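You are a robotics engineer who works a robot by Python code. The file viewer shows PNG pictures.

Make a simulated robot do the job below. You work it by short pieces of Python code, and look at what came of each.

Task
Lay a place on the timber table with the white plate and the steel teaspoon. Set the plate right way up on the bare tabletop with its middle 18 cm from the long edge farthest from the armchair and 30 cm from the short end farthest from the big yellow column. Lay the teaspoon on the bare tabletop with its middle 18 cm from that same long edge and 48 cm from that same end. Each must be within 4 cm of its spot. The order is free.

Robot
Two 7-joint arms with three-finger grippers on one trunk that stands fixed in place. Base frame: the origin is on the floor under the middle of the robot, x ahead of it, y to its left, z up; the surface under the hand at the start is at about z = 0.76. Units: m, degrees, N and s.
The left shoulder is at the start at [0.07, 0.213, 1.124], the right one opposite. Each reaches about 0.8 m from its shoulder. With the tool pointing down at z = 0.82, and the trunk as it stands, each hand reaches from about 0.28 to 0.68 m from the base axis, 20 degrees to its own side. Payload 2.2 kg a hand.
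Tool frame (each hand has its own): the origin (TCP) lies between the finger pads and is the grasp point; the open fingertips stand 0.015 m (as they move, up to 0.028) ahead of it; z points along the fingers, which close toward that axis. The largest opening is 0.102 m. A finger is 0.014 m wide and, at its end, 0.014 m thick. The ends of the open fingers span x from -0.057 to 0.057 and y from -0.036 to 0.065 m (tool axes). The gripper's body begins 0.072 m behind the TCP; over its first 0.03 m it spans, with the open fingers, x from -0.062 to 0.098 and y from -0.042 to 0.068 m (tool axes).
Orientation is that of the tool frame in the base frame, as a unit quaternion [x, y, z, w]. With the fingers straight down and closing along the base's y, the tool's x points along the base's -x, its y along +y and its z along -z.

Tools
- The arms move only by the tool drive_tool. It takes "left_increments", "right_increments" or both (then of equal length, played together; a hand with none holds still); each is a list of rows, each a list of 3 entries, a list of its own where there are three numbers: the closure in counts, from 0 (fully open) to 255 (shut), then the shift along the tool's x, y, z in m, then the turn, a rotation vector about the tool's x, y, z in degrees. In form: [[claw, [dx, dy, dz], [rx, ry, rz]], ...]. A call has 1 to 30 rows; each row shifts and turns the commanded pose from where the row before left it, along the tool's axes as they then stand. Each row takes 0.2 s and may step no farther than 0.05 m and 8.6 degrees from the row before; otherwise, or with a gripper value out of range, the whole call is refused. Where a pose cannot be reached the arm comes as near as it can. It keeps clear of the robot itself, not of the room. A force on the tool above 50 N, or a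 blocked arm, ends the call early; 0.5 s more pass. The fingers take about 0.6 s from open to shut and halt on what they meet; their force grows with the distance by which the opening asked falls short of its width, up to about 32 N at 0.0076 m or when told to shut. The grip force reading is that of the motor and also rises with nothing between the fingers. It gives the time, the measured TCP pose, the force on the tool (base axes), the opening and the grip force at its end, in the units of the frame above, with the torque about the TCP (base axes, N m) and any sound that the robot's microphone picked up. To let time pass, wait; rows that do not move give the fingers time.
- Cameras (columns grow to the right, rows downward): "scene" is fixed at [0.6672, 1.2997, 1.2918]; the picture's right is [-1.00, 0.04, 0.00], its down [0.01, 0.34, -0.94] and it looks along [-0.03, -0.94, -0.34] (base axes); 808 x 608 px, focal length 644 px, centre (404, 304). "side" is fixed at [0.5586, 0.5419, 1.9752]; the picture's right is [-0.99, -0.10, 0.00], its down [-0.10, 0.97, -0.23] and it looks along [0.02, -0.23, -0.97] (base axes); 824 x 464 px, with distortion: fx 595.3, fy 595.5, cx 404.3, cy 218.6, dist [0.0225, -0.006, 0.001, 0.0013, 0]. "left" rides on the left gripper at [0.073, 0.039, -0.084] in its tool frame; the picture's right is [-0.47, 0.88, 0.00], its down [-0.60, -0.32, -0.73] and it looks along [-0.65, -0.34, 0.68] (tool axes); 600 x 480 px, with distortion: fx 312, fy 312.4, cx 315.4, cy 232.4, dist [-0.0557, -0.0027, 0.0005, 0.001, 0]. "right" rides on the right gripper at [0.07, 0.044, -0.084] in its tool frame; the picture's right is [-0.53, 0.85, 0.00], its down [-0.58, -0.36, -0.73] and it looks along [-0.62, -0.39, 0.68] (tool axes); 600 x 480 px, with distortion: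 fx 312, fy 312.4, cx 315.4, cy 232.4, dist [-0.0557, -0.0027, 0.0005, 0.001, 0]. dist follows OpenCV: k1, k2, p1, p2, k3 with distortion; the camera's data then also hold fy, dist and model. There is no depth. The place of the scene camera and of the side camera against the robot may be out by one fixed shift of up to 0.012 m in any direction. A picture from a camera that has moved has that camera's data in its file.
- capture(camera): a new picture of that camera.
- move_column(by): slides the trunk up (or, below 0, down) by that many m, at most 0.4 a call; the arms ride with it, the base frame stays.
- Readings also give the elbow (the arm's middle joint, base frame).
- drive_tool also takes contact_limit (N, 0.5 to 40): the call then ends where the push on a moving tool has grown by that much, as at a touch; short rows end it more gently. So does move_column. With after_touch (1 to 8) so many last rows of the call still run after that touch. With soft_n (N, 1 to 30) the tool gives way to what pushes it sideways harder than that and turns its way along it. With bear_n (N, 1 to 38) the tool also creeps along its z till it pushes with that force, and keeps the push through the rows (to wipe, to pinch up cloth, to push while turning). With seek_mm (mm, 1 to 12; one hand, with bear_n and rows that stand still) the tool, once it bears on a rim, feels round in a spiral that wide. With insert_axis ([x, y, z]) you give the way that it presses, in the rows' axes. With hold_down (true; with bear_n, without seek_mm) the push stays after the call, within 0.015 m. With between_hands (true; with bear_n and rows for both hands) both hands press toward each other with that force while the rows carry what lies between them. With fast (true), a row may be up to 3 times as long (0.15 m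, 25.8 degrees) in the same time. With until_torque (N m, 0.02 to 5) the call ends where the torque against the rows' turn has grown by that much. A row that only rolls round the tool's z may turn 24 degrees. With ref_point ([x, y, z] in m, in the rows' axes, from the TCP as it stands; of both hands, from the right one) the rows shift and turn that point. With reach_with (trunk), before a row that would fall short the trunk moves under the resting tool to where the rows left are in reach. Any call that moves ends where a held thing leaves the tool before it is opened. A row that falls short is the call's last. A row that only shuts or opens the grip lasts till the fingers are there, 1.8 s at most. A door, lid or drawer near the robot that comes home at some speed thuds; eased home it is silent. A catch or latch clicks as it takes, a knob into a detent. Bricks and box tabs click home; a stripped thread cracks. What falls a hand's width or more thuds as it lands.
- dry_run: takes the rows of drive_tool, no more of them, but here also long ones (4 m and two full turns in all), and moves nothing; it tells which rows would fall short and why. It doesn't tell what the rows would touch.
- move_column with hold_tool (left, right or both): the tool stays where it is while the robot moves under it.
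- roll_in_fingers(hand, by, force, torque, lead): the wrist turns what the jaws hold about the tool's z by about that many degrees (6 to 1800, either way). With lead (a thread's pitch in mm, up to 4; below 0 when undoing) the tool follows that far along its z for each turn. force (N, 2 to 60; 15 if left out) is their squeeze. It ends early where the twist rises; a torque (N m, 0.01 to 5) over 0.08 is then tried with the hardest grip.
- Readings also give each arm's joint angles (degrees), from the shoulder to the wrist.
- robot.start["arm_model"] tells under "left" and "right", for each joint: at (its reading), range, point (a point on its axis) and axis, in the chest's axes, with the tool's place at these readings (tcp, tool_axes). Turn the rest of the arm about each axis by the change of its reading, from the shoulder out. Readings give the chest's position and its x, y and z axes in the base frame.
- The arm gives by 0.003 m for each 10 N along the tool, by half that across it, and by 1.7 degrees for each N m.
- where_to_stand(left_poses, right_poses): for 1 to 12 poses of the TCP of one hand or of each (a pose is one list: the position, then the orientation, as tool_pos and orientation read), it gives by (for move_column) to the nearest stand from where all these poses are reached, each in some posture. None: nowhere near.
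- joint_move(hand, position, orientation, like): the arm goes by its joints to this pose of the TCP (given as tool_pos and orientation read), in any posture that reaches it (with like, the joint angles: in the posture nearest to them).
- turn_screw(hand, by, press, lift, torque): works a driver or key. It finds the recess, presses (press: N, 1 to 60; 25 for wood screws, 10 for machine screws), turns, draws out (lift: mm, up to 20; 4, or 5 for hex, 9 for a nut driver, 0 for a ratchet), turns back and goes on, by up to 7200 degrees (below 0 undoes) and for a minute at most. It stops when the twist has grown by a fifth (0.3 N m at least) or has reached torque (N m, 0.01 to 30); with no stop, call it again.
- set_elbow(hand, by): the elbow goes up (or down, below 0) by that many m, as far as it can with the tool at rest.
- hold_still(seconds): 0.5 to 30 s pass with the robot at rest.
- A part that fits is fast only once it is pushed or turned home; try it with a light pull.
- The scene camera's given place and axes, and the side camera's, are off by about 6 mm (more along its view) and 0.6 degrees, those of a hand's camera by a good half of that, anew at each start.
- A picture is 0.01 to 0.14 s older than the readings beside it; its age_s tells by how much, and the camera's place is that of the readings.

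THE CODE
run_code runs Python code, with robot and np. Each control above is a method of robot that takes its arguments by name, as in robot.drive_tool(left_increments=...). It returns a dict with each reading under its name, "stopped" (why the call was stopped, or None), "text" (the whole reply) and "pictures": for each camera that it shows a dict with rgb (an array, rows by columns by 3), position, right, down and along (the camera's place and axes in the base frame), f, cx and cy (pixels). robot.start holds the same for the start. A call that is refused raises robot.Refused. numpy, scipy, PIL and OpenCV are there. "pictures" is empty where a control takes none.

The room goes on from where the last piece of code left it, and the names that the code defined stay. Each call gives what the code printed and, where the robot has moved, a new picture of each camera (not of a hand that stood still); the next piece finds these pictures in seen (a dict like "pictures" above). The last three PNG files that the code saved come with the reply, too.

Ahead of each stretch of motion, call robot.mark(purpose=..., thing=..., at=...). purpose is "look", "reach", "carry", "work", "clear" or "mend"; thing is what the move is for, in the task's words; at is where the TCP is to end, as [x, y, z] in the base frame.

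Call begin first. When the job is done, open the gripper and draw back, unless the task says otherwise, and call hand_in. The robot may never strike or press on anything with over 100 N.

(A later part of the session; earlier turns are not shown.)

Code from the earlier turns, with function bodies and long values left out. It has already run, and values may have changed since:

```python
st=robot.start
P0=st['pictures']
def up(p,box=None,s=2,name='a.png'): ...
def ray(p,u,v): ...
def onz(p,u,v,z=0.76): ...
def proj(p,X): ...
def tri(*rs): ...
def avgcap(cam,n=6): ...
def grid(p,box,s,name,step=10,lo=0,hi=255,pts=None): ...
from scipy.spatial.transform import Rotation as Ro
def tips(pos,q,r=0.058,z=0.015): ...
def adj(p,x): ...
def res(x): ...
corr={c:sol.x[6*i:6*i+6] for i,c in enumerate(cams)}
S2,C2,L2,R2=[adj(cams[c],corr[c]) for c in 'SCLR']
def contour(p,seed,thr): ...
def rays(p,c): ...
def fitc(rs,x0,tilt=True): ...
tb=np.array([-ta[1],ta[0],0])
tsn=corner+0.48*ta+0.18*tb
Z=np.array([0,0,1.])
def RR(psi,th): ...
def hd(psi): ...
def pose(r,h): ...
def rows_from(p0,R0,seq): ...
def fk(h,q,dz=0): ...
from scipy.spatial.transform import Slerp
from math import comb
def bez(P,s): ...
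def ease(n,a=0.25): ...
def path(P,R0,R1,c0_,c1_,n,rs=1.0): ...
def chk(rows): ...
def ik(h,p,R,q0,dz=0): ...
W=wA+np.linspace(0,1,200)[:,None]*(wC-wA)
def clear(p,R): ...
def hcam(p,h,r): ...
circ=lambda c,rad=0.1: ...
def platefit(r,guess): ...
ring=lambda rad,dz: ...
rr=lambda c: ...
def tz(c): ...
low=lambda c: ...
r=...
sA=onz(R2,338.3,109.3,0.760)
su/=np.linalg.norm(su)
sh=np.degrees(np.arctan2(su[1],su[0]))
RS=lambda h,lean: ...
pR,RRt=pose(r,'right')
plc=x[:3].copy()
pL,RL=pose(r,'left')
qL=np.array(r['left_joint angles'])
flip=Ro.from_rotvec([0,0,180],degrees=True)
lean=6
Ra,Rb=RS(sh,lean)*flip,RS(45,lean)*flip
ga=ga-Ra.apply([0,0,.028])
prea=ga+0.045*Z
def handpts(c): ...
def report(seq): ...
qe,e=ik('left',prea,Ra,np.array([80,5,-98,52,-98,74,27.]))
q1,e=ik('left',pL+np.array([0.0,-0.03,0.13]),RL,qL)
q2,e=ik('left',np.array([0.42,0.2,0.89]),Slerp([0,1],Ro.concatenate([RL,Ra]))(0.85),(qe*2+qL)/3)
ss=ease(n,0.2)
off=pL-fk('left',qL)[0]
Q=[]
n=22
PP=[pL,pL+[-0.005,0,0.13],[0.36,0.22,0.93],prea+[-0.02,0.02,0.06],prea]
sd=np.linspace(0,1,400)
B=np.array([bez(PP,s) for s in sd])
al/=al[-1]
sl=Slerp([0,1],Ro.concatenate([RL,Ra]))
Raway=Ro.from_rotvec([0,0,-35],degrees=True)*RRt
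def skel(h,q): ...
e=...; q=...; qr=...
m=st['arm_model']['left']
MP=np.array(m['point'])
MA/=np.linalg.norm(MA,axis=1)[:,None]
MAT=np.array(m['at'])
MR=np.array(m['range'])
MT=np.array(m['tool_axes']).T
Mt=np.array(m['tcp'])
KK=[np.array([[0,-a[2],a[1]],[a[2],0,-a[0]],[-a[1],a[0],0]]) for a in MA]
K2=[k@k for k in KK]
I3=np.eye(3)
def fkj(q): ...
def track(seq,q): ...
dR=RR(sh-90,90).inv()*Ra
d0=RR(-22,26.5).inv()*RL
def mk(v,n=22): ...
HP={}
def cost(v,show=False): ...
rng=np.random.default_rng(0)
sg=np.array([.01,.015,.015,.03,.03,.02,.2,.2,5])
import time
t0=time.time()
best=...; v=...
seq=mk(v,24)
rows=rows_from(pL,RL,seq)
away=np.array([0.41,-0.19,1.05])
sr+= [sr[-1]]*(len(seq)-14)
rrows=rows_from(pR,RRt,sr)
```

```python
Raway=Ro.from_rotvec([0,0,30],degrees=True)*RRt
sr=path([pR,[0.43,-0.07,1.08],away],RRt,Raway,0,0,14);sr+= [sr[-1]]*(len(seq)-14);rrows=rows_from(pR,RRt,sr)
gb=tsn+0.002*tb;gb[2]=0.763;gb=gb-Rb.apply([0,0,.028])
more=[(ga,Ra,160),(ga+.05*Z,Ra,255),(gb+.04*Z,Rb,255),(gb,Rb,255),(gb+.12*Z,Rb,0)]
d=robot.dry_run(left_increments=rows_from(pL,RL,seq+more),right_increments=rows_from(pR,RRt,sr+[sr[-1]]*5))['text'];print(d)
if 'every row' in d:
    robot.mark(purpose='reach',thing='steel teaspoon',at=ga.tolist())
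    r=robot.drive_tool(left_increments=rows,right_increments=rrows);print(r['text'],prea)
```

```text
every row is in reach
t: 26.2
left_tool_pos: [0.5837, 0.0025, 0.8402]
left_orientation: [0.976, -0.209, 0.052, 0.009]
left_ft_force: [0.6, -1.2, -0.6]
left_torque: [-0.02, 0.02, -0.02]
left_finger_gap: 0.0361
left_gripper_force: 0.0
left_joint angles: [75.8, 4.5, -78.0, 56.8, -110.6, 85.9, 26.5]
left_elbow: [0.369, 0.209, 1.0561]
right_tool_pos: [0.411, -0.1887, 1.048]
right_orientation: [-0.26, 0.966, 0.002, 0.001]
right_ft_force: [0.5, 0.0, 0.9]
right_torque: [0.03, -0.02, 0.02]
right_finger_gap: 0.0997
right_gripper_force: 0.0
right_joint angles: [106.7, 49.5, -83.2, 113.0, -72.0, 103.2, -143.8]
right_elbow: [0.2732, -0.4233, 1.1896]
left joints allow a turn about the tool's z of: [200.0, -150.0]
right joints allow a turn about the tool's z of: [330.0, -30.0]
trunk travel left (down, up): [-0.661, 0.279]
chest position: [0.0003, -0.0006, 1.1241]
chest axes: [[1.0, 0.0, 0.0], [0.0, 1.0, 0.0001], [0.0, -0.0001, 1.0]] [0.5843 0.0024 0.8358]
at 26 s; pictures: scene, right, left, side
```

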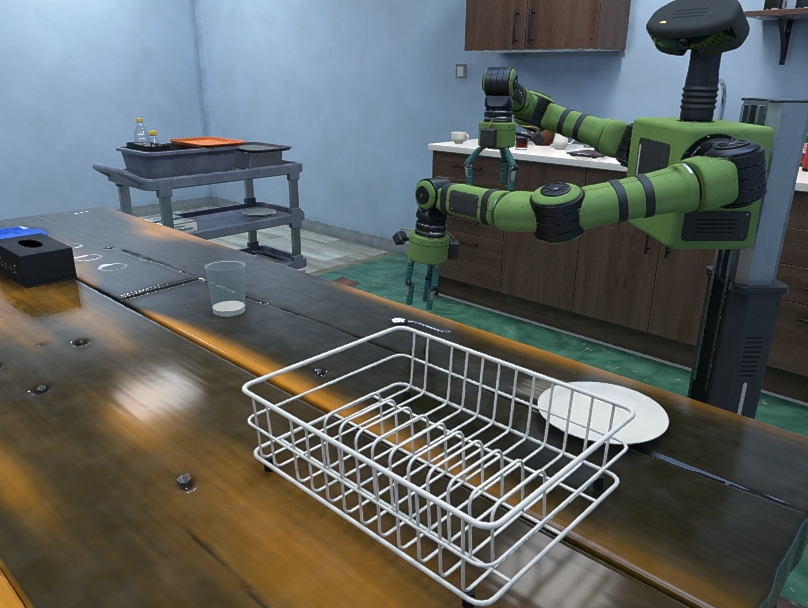

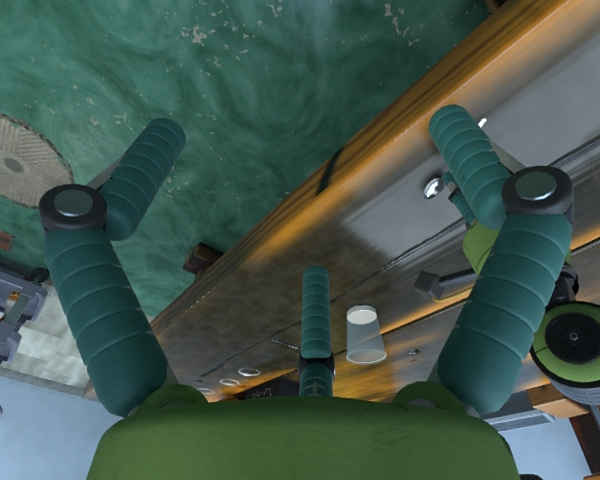

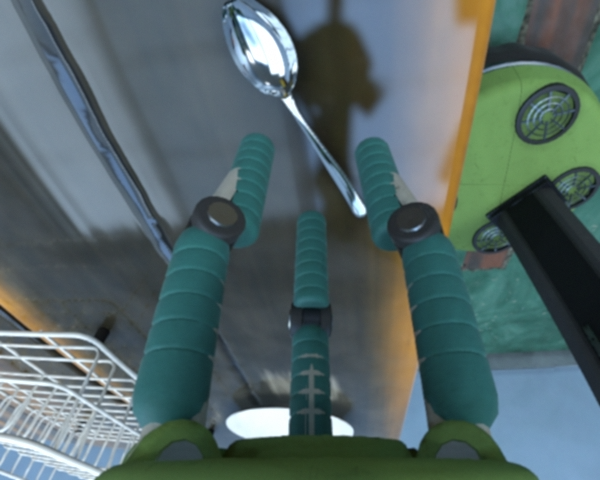

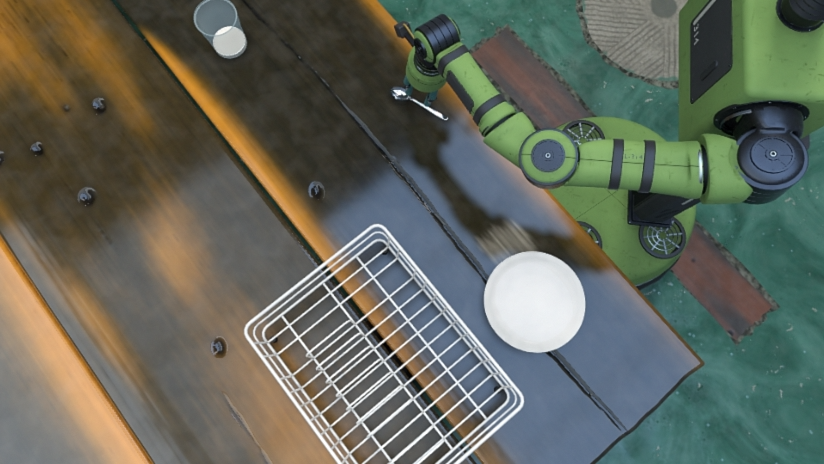

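```python
rc=robot.capture(camera='left');print(rc['text'][:300])
p1,R1=pose(r,'left');Lx=hcam(avgcap('left',3),'left',r);print(Lx['position']-R1.apply([.073,.039,-.084]))
for nm,a,b,c,d in[('tip',(363,216),(338.3,109.3),(447.5,119),(450,331)),('neck',(285.5,96),(345.3,168.5),(409.5,97.8),(407,320.8)),('end',(226,-1),(346.3,190),(391,89.5),(389,319))]:
    print(nm,tri(ray(Lx,*a),ray(R2,*b)),tri(ray(Lx,*a),ray(R2,*b),ray(S2,*c),ray(C2,*d)))
pts=np.array([sA+s*su+(z-0.76)*Z for s,z in[(0,.762),(.02,.761),(.04,.763),(.06,.767),(.072,.769),(.09,.772),(.14,.769)]]+list(tips(ga,Ra.as_quat(),rr(160),.028))+list(tips(ga,Ra.as_quat(),.013,.028)))
grid(Lx,(190,0,420,240),6,'a.png',pts=pts)
grid(avgcap('right',2),(470,370,600,480),7,'b.png',50)
```

```text
taken
[0.5815 0.002  0.8399]
tip (array([0.5205, 0.0306, 0.7613]), [5.5132513202578056e-05, 5.513251320259807e-05]) (array([0.5218, 0.0306, 0.7602]), [0.0016743217839756091, 0.0007711509403830128, 0.00048796945461330267, 0.0017657477505976932])
neck (array([ 0.6086, -0.0057,  0.7698]), [0.0008650678868093087, 0.0008650678868093226]) (array([ 0.6104, -0.0059,  0.7688]), [0.0018627738195200053, 0.0017405783970410387, 0.001296996205062863, 0.004050664886431989])
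end (array([ 0.6516, -0.0247,  0.7675]), [0.0028833740117348715, 0.0028833740117349725]) (array([ 0.6524, -0.0242,  0.7659]), [0.0024432465507779654, 0.0034685433757661427, 0.0015942270017983782, 0.0012597703137425113])
at 26 s; pictures: a.png, b.png
```

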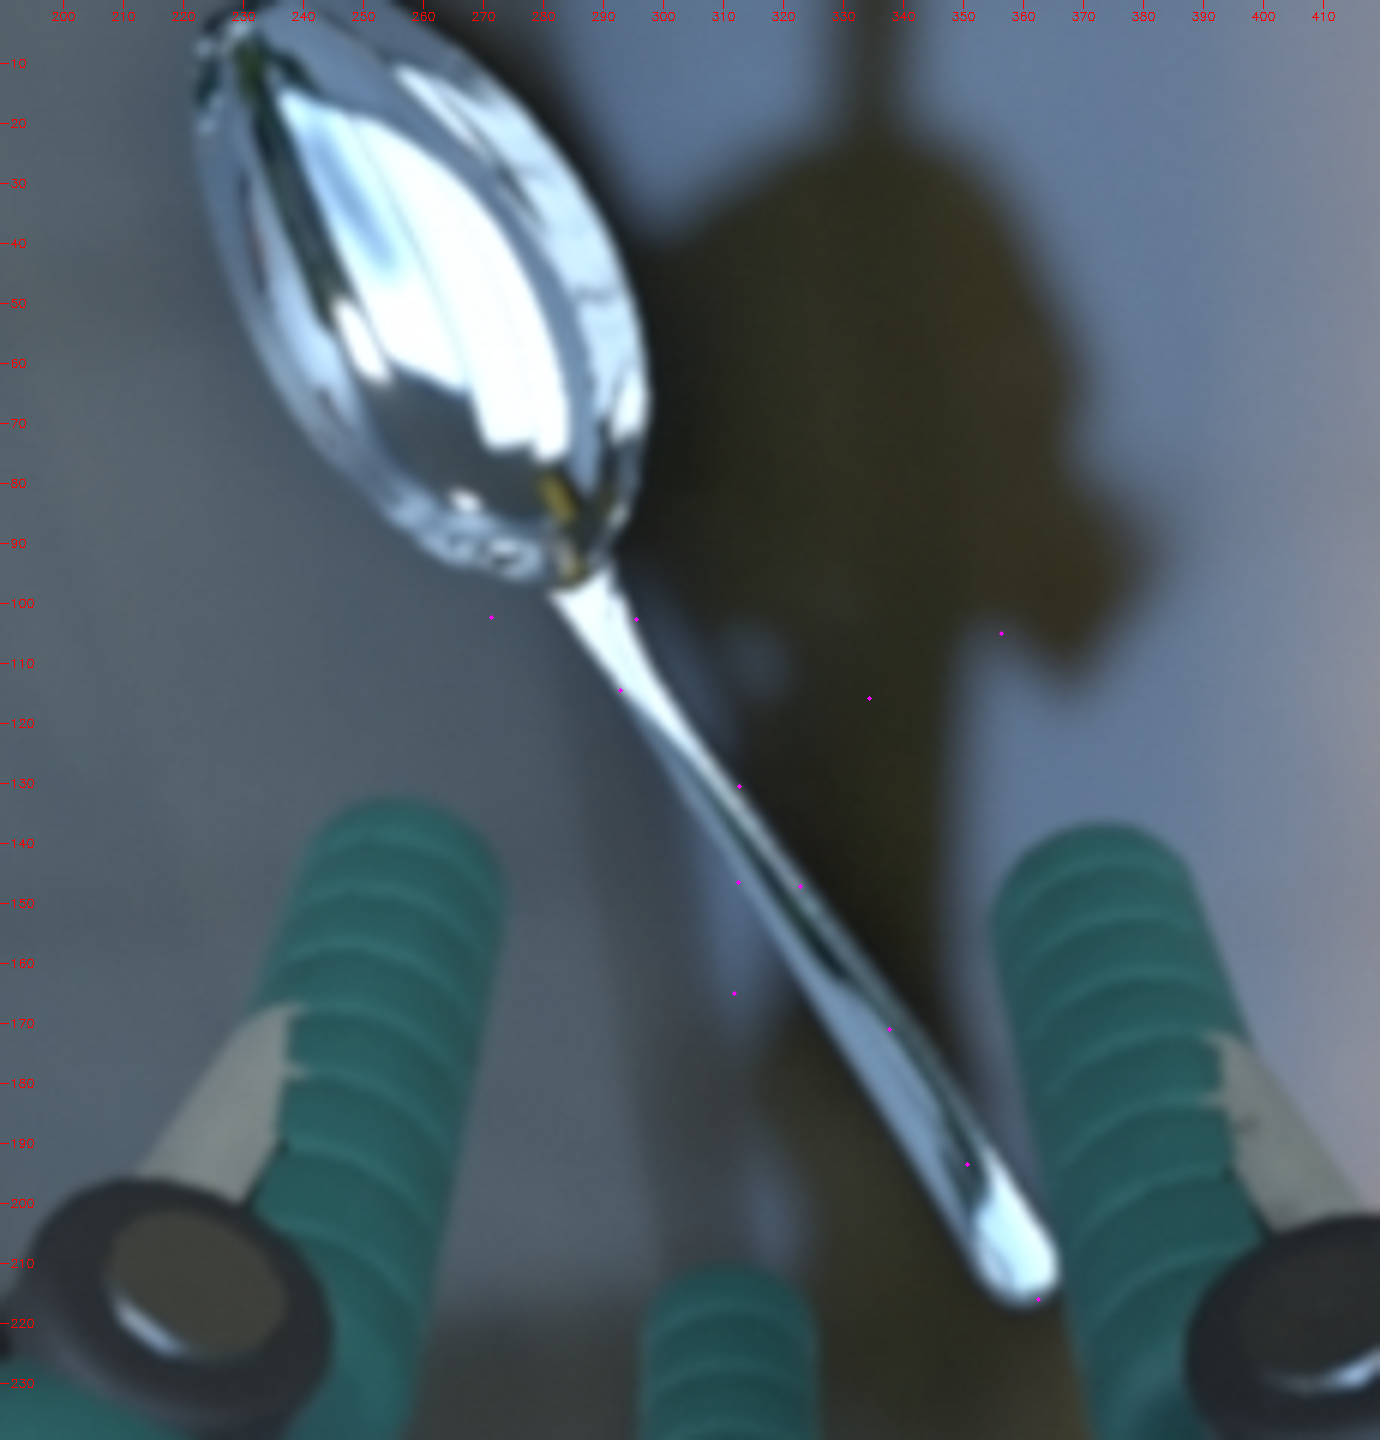

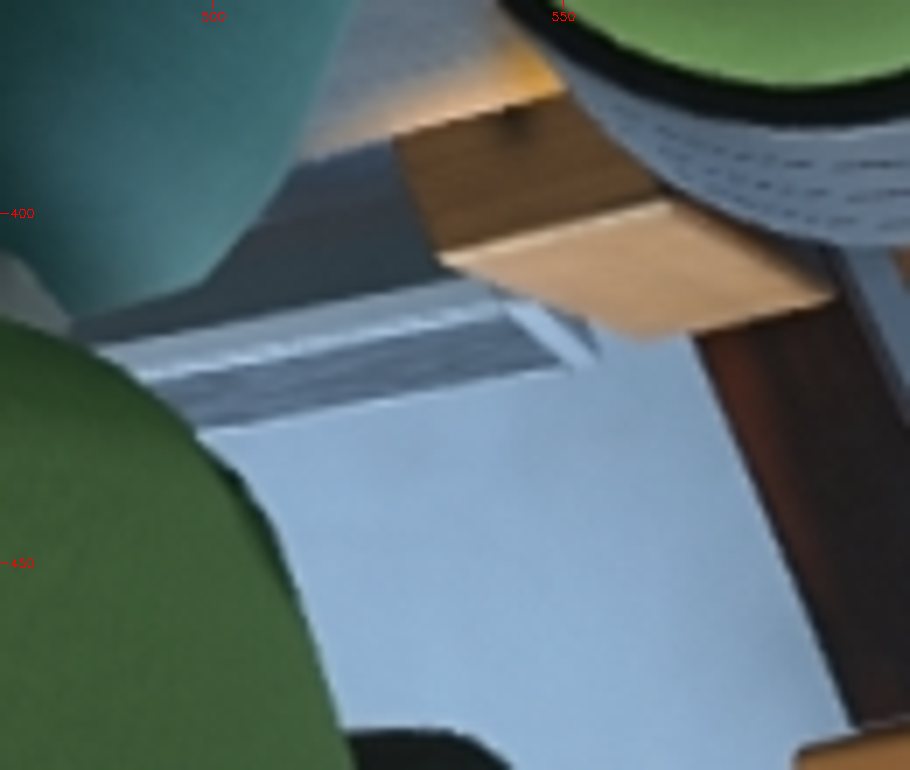

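```python
def campose(h='left'):
    p=robot.capture(camera=h)['pictures'][h];p0=P0[h];a,Ra0=pose(st,h)
    M=lambda p:Ro.from_matrix(np.stack([p['right'],p['down'],p['along']],1))
    D=M(p)*M(p0).inv();return p['position']-D.apply(p0['position']-a),D*Ra0
pn,Rn=campose();print(pn,p1,(Rn.inv()*R1).as_rotvec(degrees=True))
sA=np.array([0.5207,0.0306,0.761]);sh=-22.7;su=hd(sh);lean=5
Ra,Rb=RS(sh,lean)*flip,RS(45,lean)*flip
smid=sA+0.0705*su
ga=smid+0.003*hd(sh+90);ga[2]=0.7625;ga=ga-Ra.apply([0,0,.028]);print(ga)
robot.mark(purpose='reach',thing='steel teaspoon',at=ga.tolist())
seq=path([pn,ga+0.02*Z,ga],Rn,Ra,160,180,8,0.7)
r=robot.drive_tool(left_increments=rows_from(pn,Rn,seq),contact_limit=3);print(r['text'])
print(campose()[0])
```

```text
[0.5823 0.0034 0.8408] [0.5837 0.0025 0.8402] [-0.0049  0.2125 -0.0556]
[0.5846 0.0071 0.7904]
t: 28.9
left_tool_pos: [0.5867, 0.0055, 0.7901]
left_orientation: [0.98, -0.196, 0.047, 0.01]
left_ft_force: [-1.2, 0.4, 2.8]
left_torque: [0.08, 0.07, -0.01]
left_finger_gap: 0.0271
left_gripper_force: 0.6
left_joint angles: [71.7, 2.5, -79.8, 50.5, -112.3, 80.4, 24.9]
left_elbow: [0.3589, 0.1971, 1.0356]
right_tool_pos: [0.4103, -0.1874, 1.0508]
right_orientation: [-0.26, 0.966, 0.002, 0.001]
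right_ft_force: [-0.1, -0.1, 0.6]
right_torque: [-0.01, -0.06, 0.03]
right_finger_gap: 0.0997
right_gripper_force: 0.1
right_joint angles: [106.7, 49.5, -83.2, 113.0, -72.0, 103.2, -143.8]
right_elbow: [0.2732, -0.4233, 1.1896]
left joints allow a turn about the tool's z of: [190.0, -150.0]
trunk travel left (down, up): [-0.661, 0.279]
chest position: [-0.0009, 0.0009, 1.1238]
chest axes: [[1.0, 0.0, 0.0008], [0.0, 1.0, -0.0001], [-0.0008, 0.0001, 1.0]]
[0.5847 0.0063 0.7914]
at 29 s; pictures: scene, left, side
```

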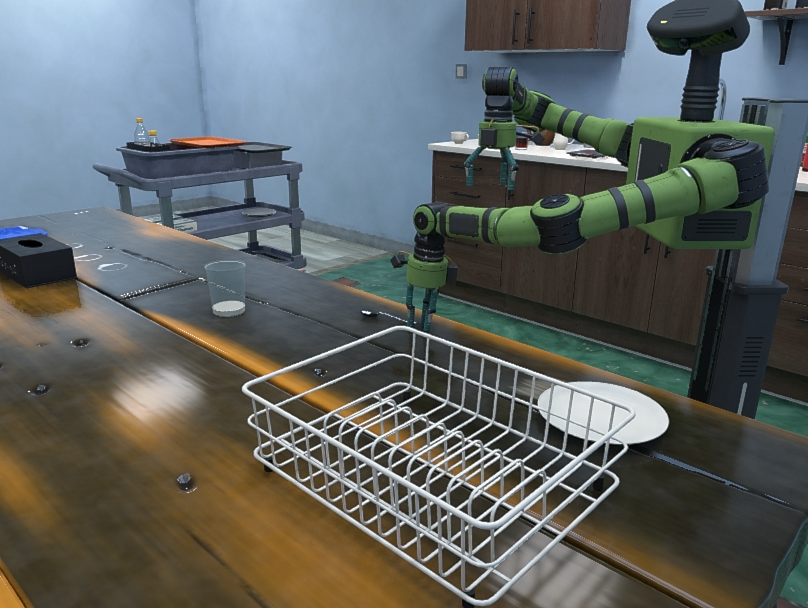

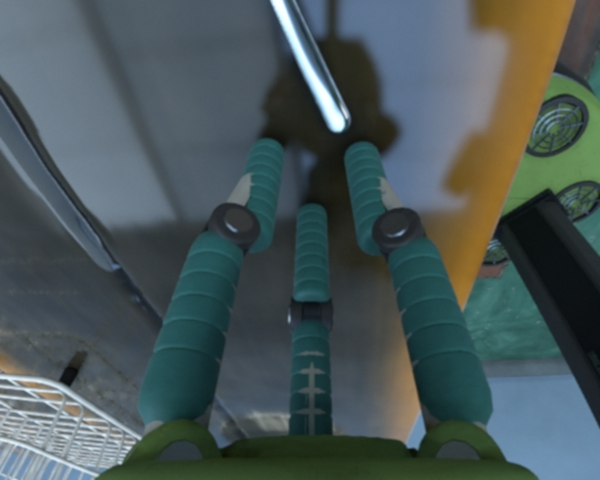

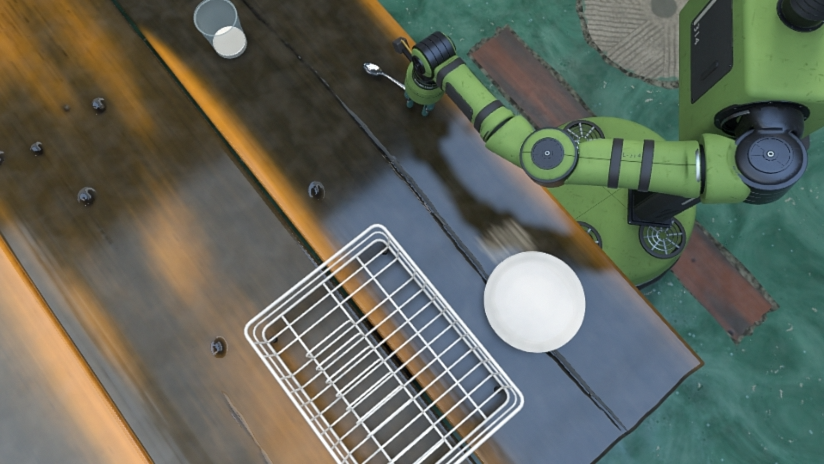

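```python
Sx=adj(avgcap('side',4),corr['S']);Cx=adj(avgcap('scene',4),corr['C']);Lx=hcam(avgcap('left',2),'left',r);Rx=hcam(avgcap('right',3),'right',r)
grid(Sx,(345,45,445,125),10,'a.png');grid(Cx,(350,295,450,340),12,'b.png');grid(Rx,(350,140,470,260),8,'c.png')
print(onz(Lx,341.5,132,0.762),onz(Lx,283,0,0.767))
```

```text
[ 0.5902 -0.0188  0.762 ] [ 0.6341 -0.04    0.767 ]
at 29 s; pictures: a.png, b.png, c.png
```

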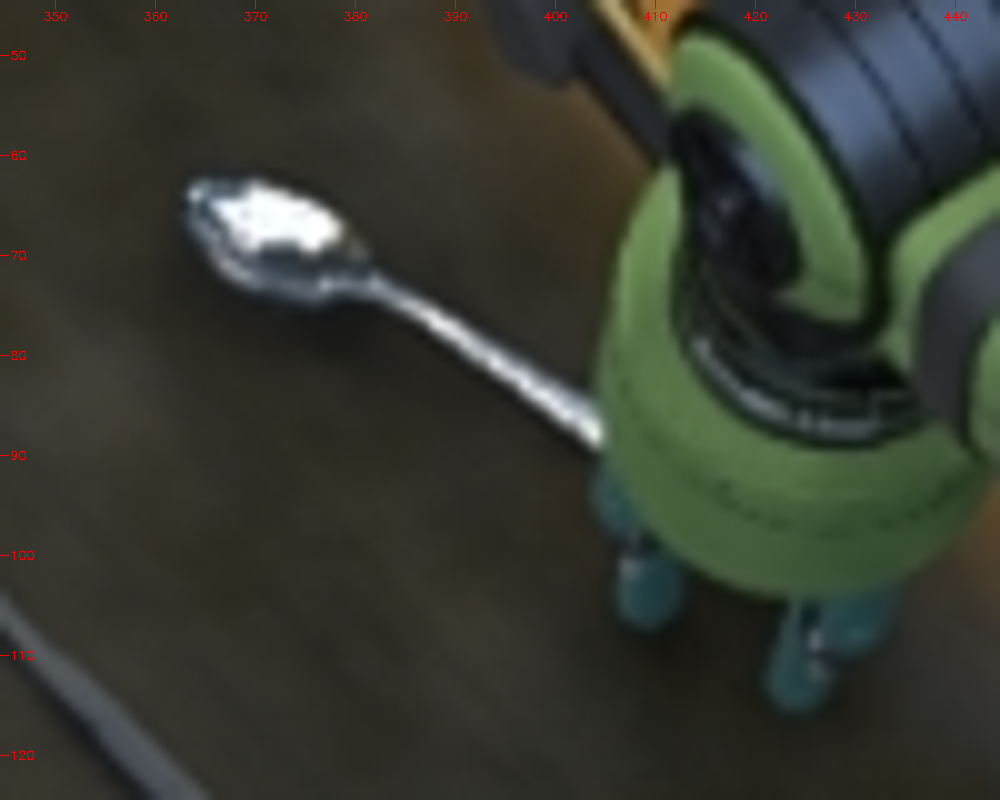

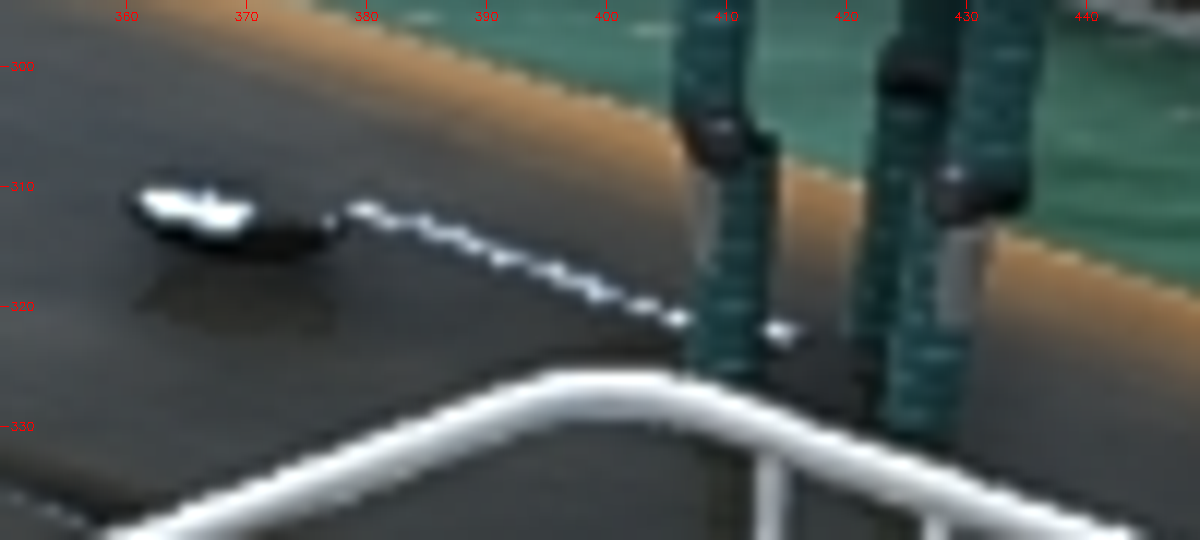

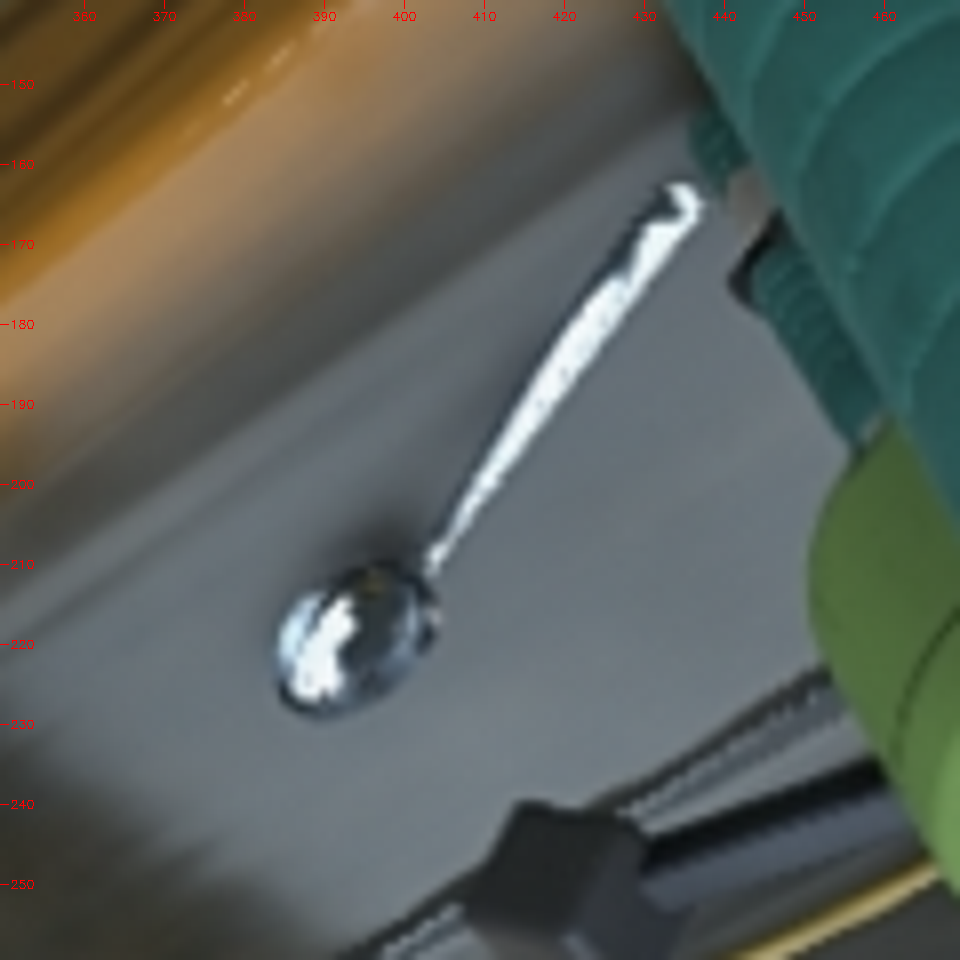

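```python
tA=tri(ray(Lx,341.5,132),ray(Rx,436,162.7));tN=tri(ray(Rx,402,211.5),ray(Sx,381,72.5),ray(Cx,377.5,312.5));tE=tri(ray(Rx,387,228.5),ray(Sx,363,63.5),ray(Cx,360,311.3));print(tA,tN,tE,tri(ray(Rx,436,162.7),ray(Cx,416,322)))
print(onz(Rx,436,162.7,.762),onz(Rx,419,185.5,.763),onz(Rx,409,200,.768),onz(Rx,402,211.5,.770),onz(Rx,387,228.5,.768))
sA=tA[0];d_=tE[0]-sA;sh=np.degrees(np.arctan2(d_[1],d_[0]));su=hd(sh);print(sh,np.linalg.norm(d_))
pn,Rn=pose(r,'left');qn=np.array(r['left_joint angles'])
for s in(0.045,0.055,0.065):
  for lean in(8,11,14):
    Ra=RS(sh,lean)*flip;ga=sA+s*su+0.003*hd(sh+90);ga[2]=0.764;ga=ga-Ra.apply([0,0,.028])
    out=[ik('left',ga,Ra,qn,dz) for dz in(0,-.1)]
    print(s,lean,[(q[[1,3]].round(),round(e,1)) for q,e in out],robot.dry_run(left_increments=rows_from(pn,Rn,[(ga+.025*Z,Ra,180),(ga,Ra,180)]))['text'][:260],robot.where_to_stand(left_poses=[list(ga)+list(Ra.as_quat())])['text'])
```

```text
(array([ 0.5896, -0.0189,  0.7597]), [0.0008112615301501861, 0.0008112615301502531]) (array([ 0.6779, -0.0578,  0.7688]), [0.001629031791566257, 0.0012112564969431355, 0.0013457638651076119]) (array([ 0.7194, -0.0764,  0.7656]), [0.0011789143818732818, 0.0016091026770575407, 0.0006707865076427075]) (array([ 0.5922, -0.0198,  0.7594]), [0.00208979897404842, 0.0020897989740485475])
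[ 0.5879 -0.0208  0.762 ] [ 0.6281 -0.0376  0.763 ] [ 0.6525 -0.0496  0.768 ] [ 0.6751 -0.0574  0.77  ] [ 0.7163 -0.0761  0.768 ]
-23.892155178770565 0.14209152625038426
0.045 8 [(array([-18.,  12.]), np.float64(8.8)), (array([-14.,  21.]), np.float64(0.3))] left hand would fall short: row 1, 2 (row 1: the arm is stretched; short by 0.006 m and 0.0 degrees; the last pose is in reach with the trunk moved by -0.05 m; with reach_with the robot looks for a place from which the rows are in reach) by: None
0.045 11 [(array([-14.,  20.]), np.float64(0.4)), (array([-7., 36.]), np.float64(0.1))] every row is in reach by: None
0.045 14 [(array([-6., 35.]), np.float64(0.1)), (array([-2., 46.]), np.float64(0.0))] every row is in reach by: None
0.055 8 [(array([-18.,  12.]), np.float64(16.9)), (array([-18.,  12.]), np.float64(7.0))] left hand would fall short: row 1, 2 (row 1: the arm is stretched; short by 0.022 m and 1.0 degrees; no clear posture reaches the last pose from here; it does with the tool turned by [-12.0, -27.0, 0.0] degrees about the base axes; with reach_with the robot lo by: None
0.055 11 [(array([-18.,  12.]), np.float64(7.2)), (array([-12.,  25.]), np.float64(0.2))] left hand would fall short: row 1, 2 (row 1: the arm is stretched; short by 0.005 m and 0.0 degrees; the last pose is in reach with the trunk moved by -0.05 m; with reach_with the robot looks for a place from which the rows are in reach) by: None
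0.055 14 [(array([-12.,  23.]), np.float64(0.2)), (array([-6., 38.]), np.float64(0.1))] every row is in reach by: None
0.065 8 [(array([-18.,  12.]), np.float64(25.1)), (array([-18.,  12.]), np.float64(15.2))] left hand would fall short: row 1, 2 (row 1: the arm is stretched; short by 0.034 m and 1.0 degrees; no clear posture reaches the last pose from here; it does with the tool turned by [-12.0, -27.0, 0.0] degrees about the base axes; with reach_with the robot lo by: None
0.065 11 [(array([-18.,  12.]), np.float64(15.4)), (array([-18.,  12.]), np.float64(5.1))] left hand would fall short: row 1, 2 (row 1: the arm is stretched; short by 0.021 m and 1.0 degrees; no clear posture reaches the last pose from here; it does with the tool turned by [-12.0, -27.0, 0.0] degrees about the base axes; with reach_with the robot lo by: None
0.065 14 [(array([-18.,  12.]), np.float64(5.8)), (array([-11.,  28.]), np.float64(0.1))] left hand would fall short: row 2 (row 2: the arm is stretched; short by 0.025 m and 0.0 degrees; the last pose is in reach with the trunk moved by -0.05 m; with reach_with the robot looks for a place from which the rows are in reach) by: None
at 29 s; pictures: scene, side
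```

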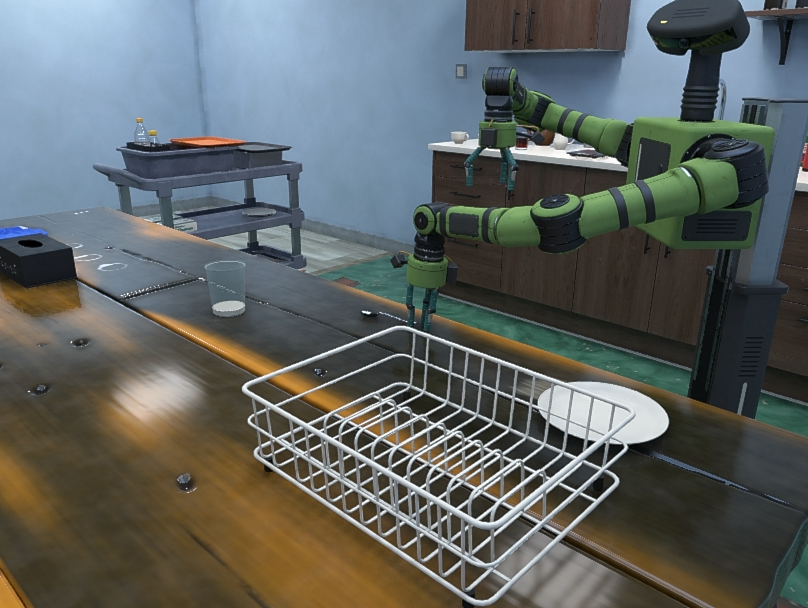

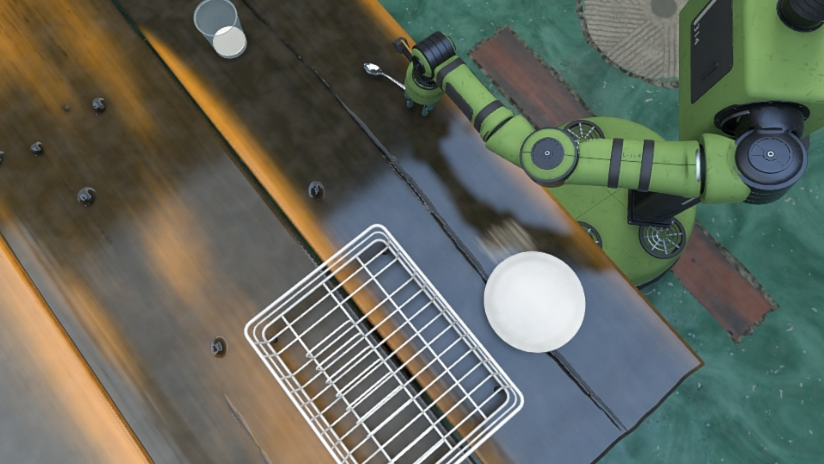

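```python
lean=14.5;sg_=0.065
Ra,Rb=RS(sh,lean)*flip,RS(45,lean)*flip
ga=sA+sg_*su+0.003*hd(sh+90);ga[2]=0.7655;ga=ga-Ra.apply([0,0,.028])
prea=ga+0.024*Z-0.014*su
seq=path([pn,pn+0.035*Z,prea+0.008*Z-0.02*su,prea],Rn,Ra,180,180,8)
rows=rows_from(pn,Rn,seq);d=robot.dry_run(left_increments=rows)['text'];print(d,ga,prea,ik('left',prea,Ra,qn),ik('left',ga,Ra,qn,-.12))
print([round((p+R.apply(handpts(c)))[:,2].min(),4) for p,R,c in seq])
if 'every row' in d:
    robot.mark(purpose='mend',thing='steel teaspoon',at=ga.tolist())
    r=robot.drive_tool(left_increments=rows);print(r['left_tool_pos'],r['stopped'])
    if not r['stopped']:
        r=robot.move_column(by=-0.12,hold_tool='left');print(r['text'])
```

```text
every row is in reach [ 0.6439 -0.0397  0.7926] [ 0.6311 -0.034   0.8166] (array([  75.2563,   -6.278 ,  -78.7176,   36.3633, -113.6711,   71.9183,
         18.9284]), np.float64(0.060708272192794795)) (array([  85.3485,   -9.2839,  -75.1153,   31.2973, -109.6934,   80.1062,
         15.721 ]), np.float64(0.10879131723727373))
[np.float64(0.7645), np.float64(0.7746), np.float64(0.7838), np.float64(0.7886), np.float64(0.7898), np.float64(0.7883), np.float64(0.7858), np.float64(0.7847)]
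[0.6311, -0.0325, 0.8149] None
t: 33.3
left_tool_pos: [0.6305, -0.0325, 0.8162]
left_orientation: [0.971, -0.204, 0.122, 0.028]
left_ft_force: [-0.1, -0.3, 0.0]
left_torque: [0.04, -0.01, 0.01]
left_finger_gap: 0.0271
left_gripper_force: 0.1
left_joint angles: [86.0, -3.5, -73.9, 43.8, -109.9, 84.9, 21.8]
left_elbow: [0.3646, 0.1673, 0.9879]
right_tool_pos: [0.4107, -0.1874, 0.93]
right_orientation: [-0.26, 0.966, 0.002, 0.001]
right_ft_force: [0.3, 0.5, -0.4]
right_torque: [-0.01, 0.04, 0.02]
right_finger_gap: 0.0997
right_gripper_force: 0.1
right_joint angles: [107.1, 49.4, -83.3, 112.8, -71.7, 103.2, -143.8]
right_elbow: [0.2767, -0.4239, 1.07]
trunk travel left (down, up): [-0.541, 0.399]
chest position: [0.0014, 0.0004, 1.0034]
chest axes: [[1.0, 0.0, 0.0001], [0.0, 1.0, -0.0001], [-0.0001, 0.0001, 1.0]]
at 33 s; pictures: scene, right, left, side
```

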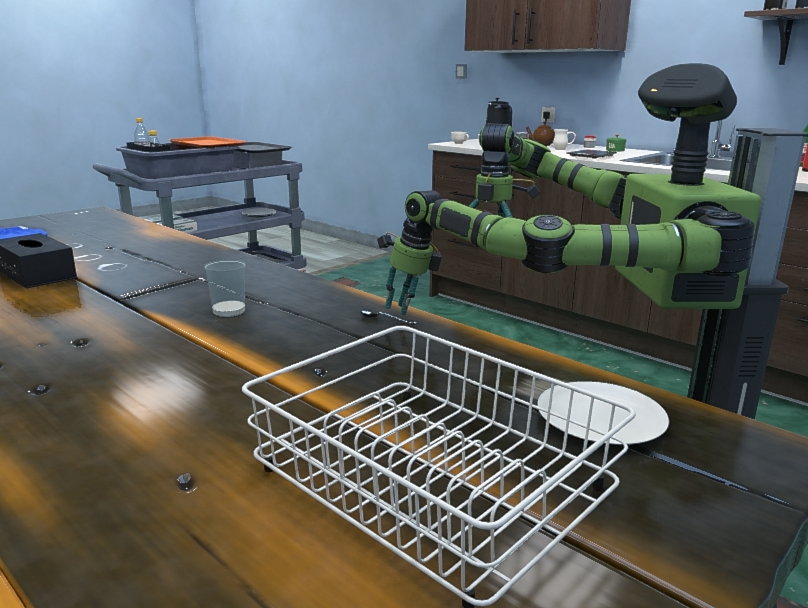

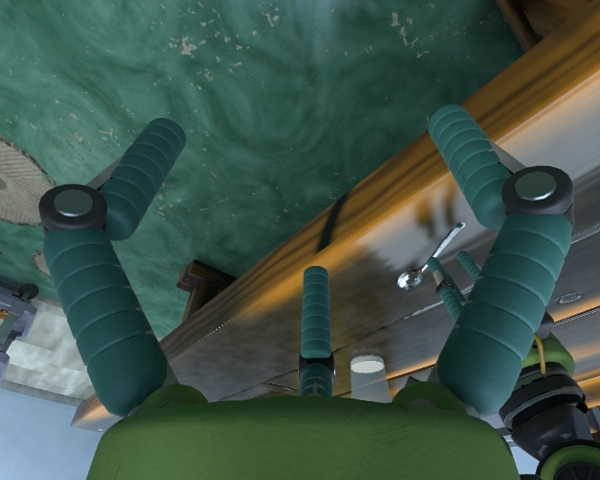

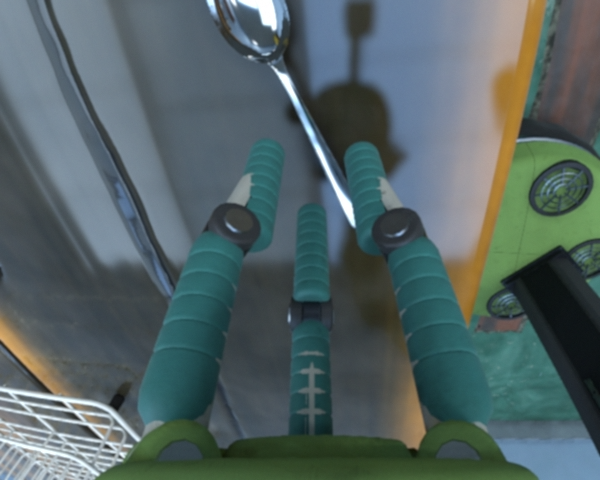

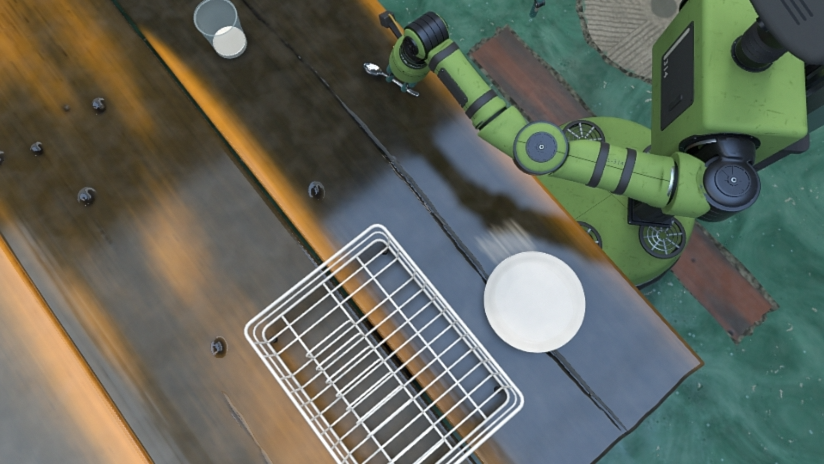

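```python
Lx=hcam(avgcap('left',3),'left',r);Rx=hcam(avgcap('right',3),'right',r);pn,Rn=pose(r,'left');print(campose()[0],pn,(Ra.inv()*Rn).as_rotvec(degrees=True))
sn=np.cross(Z,su)
for uv,z in[((274,61),.771),((295,100),.772),((315,140),.768),((336,180),.764),((351,212),.762)]:
    X=onz(Lx,*uv,z);print(uv,(X-sA)@su,(X-sA)@sn,Ra.inv().apply(X-ga))
pts=np.vstack([tips(ga,Ra.as_quat(),rr(180),.028),tips(pn,Rn.as_quat(),rr(180),.028)])
grid(Lx,(190,0,420,240),5,'a.png',pts=pts);grid(Rx,(385,205,495,315),9,'b.png',pts=pts)
print(robot.dry_run(left_increments=rows_from(pn,Rn,[(ga+0.002*su-0.003*Z,Ra,180)]))['text'])
```

```text
[ 0.6301 -0.032   0.8177] [ 0.6305 -0.0325  0.8162] [-0.223  -0.1216 -0.1908]
(274, 61) 0.09625327754424623 -9.275074350056636e-05 [0.0316 0.0031 0.0305]
(295, 100) 0.07842965137618066 -0.0008606634745044765 [0.0146 0.0039 0.0251]
(315, 140) 0.057616144489985005 0.00011400283555146913 [-0.0065  0.0029  0.0237]
(336, 180) 0.032864549952196946 0.0005568697828733339 [-0.0315  0.0024  0.0214]
(351, 212) 0.010767287537024129 0.001453696631081426 [-0.0534  0.0015  0.0178]
every row is in reach
at 33 s; pictures: scene, side, a.png, b.png
```

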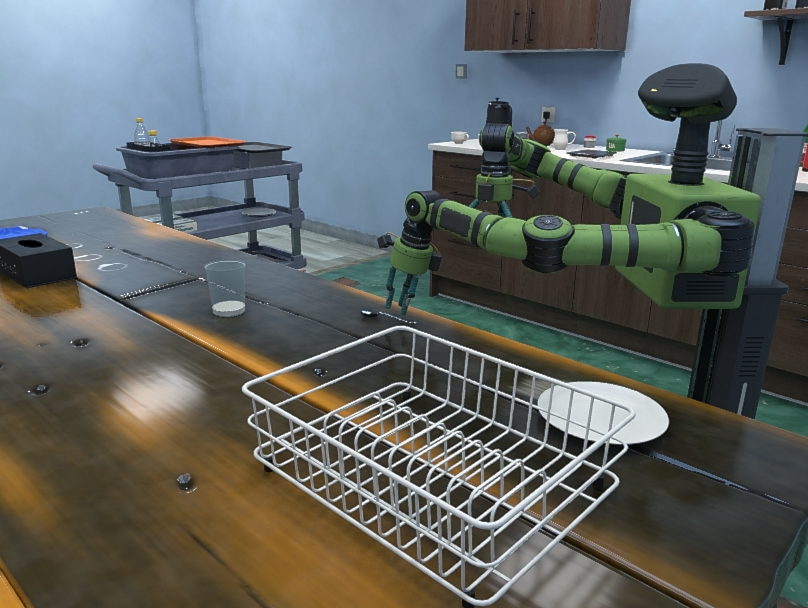

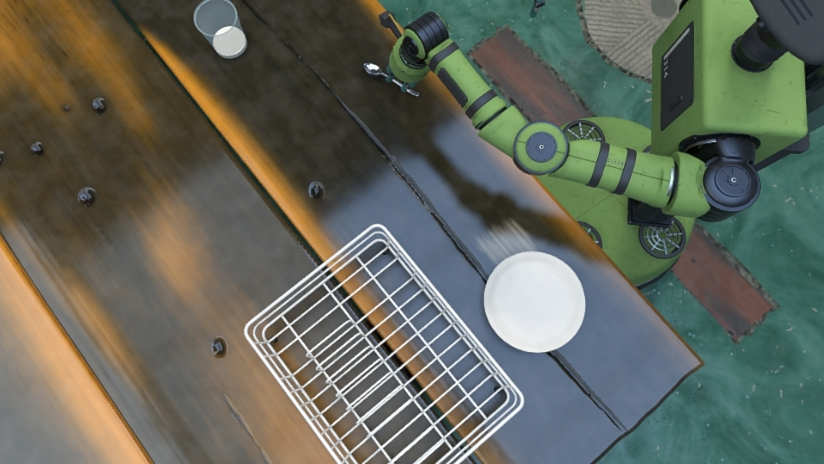

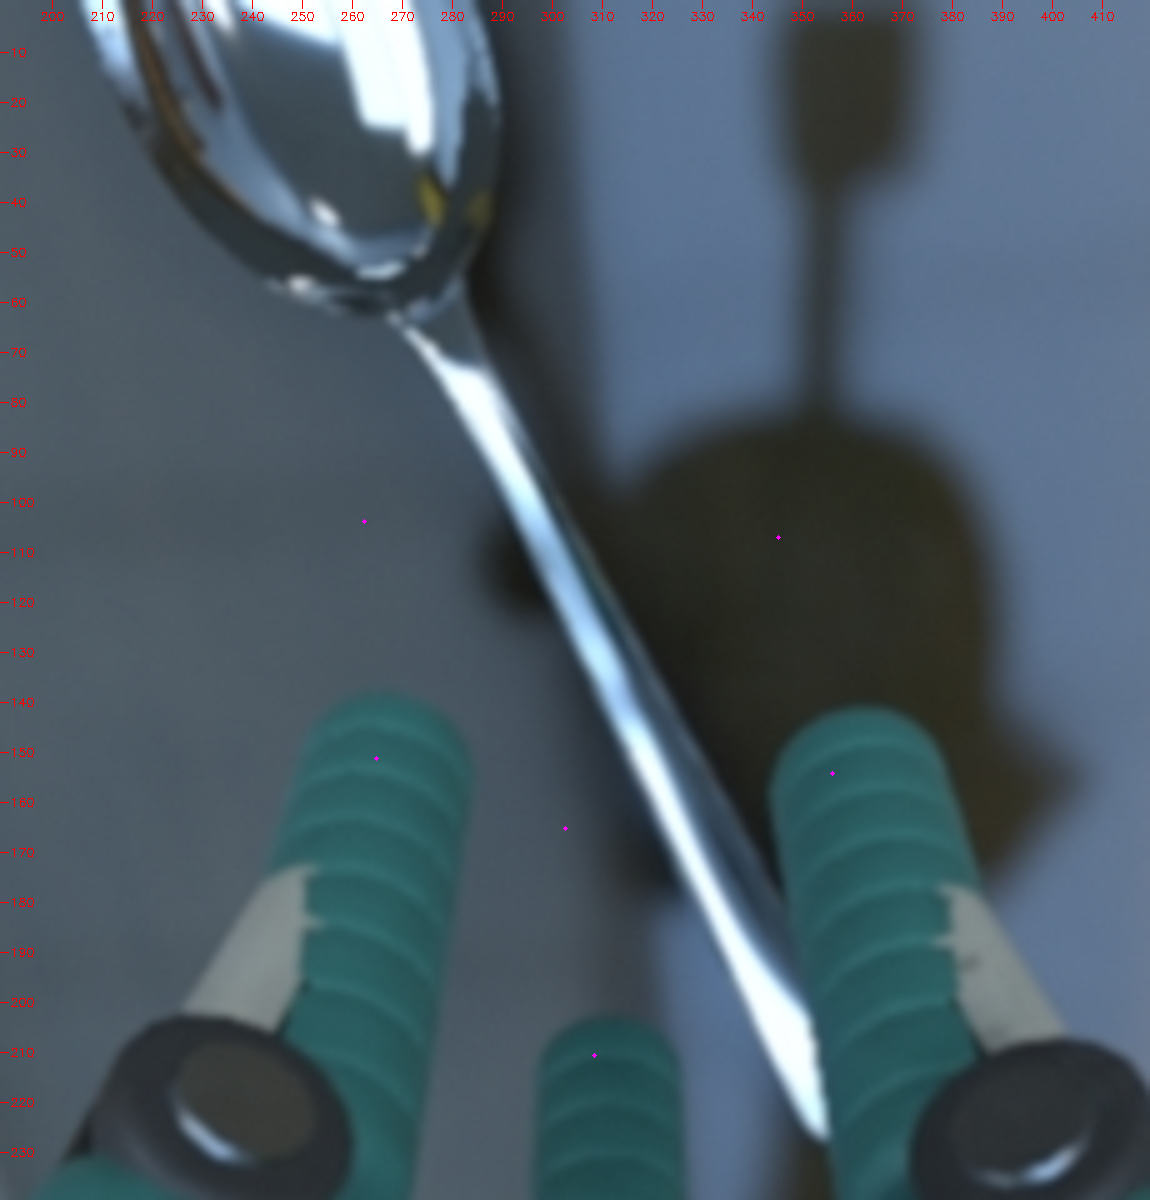

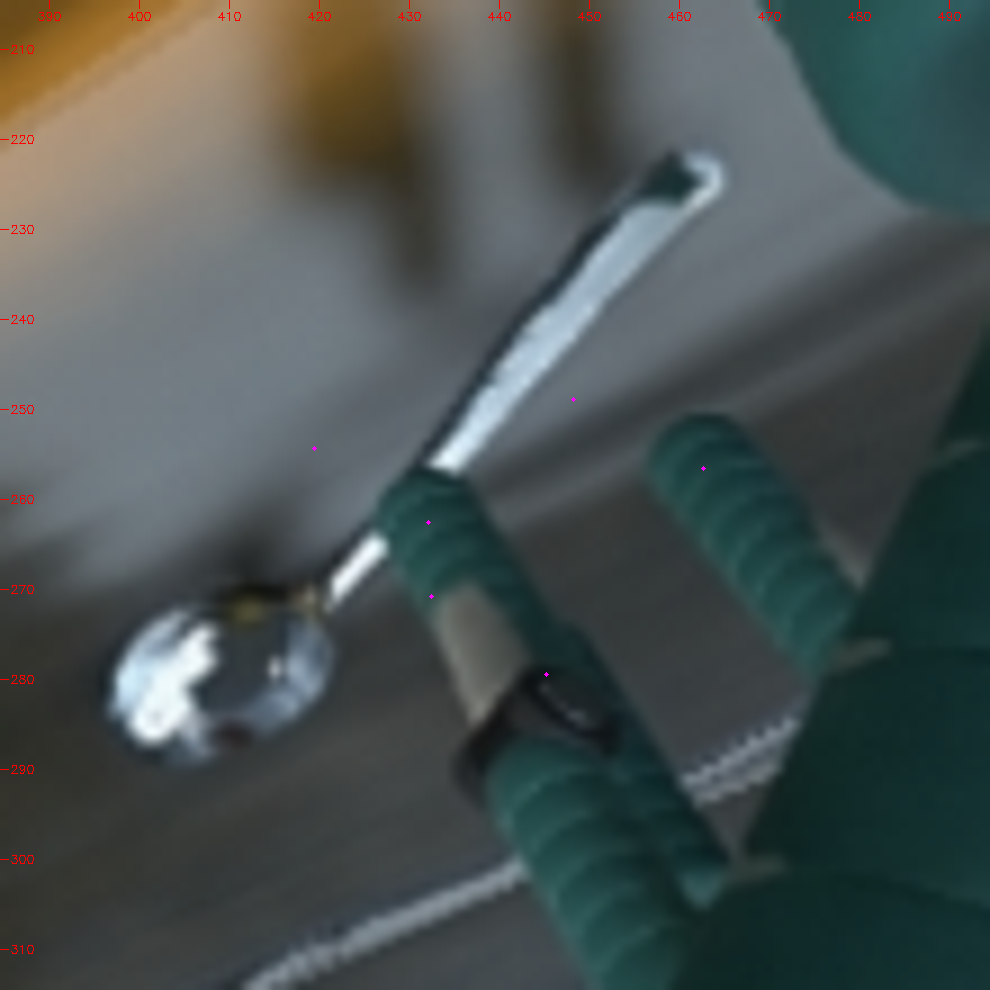

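```python
gt=ga+0.001*sn+0.001*su-0.0005*Z
robot.mark(purpose='reach',thing='steel teaspoon',at=gt.tolist())
seq=path([pn,gt+0.014*Z-0.002*su,gt],Rn,Ra,180,180,8,0.7)
r=robot.drive_tool(left_increments=rows_from(pn,Rn,seq),contact_limit=2.5);print(r['text'],gt)
```

```text
t: 35.2
left_tool_pos: [0.645, -0.0396, 0.7927]
left_orientation: [0.971, -0.204, 0.121, 0.027]
left_ft_force: [0.4, -1.1, 2.1]
left_torque: [0.05, -0.03, 0.0]
left_finger_gap: 0.0271
left_gripper_force: 0.1
left_joint angles: [85.5, -10.2, -74.3, 29.1, -110.0, 80.1, 14.5]
left_elbow: [0.362, 0.1305, 0.9858]
right_tool_pos: [0.4105, -0.1875, 0.9299]
right_orientation: [-0.26, 0.966, 0.002, 0.001]
right_ft_force: [-1.4, 0.1, 0.8]
right_torque: [-0.01, -0.02, -0.01]
right_finger_gap: 0.0997
right_gripper_force: 0.0
right_joint angles: [107.0, 49.5, -83.3, 112.8, -71.8, 103.2, -143.8]
right_elbow: [0.2767, -0.4239, 1.07]
left joints allow a turn about the tool's z of: [180.0, -160.0]
trunk travel left (down, up): [-0.541, 0.399]
chest position: [0.0012, 0.0002, 1.0034]
chest axes: [[1.0, 0.0, 0.0004], [0.0, 1.0, 0.0001], [-0.0004, -0.0001, 1.0]] [ 0.6452 -0.0392  0.7921]
at 35 s; pictures: scene, left, side
```

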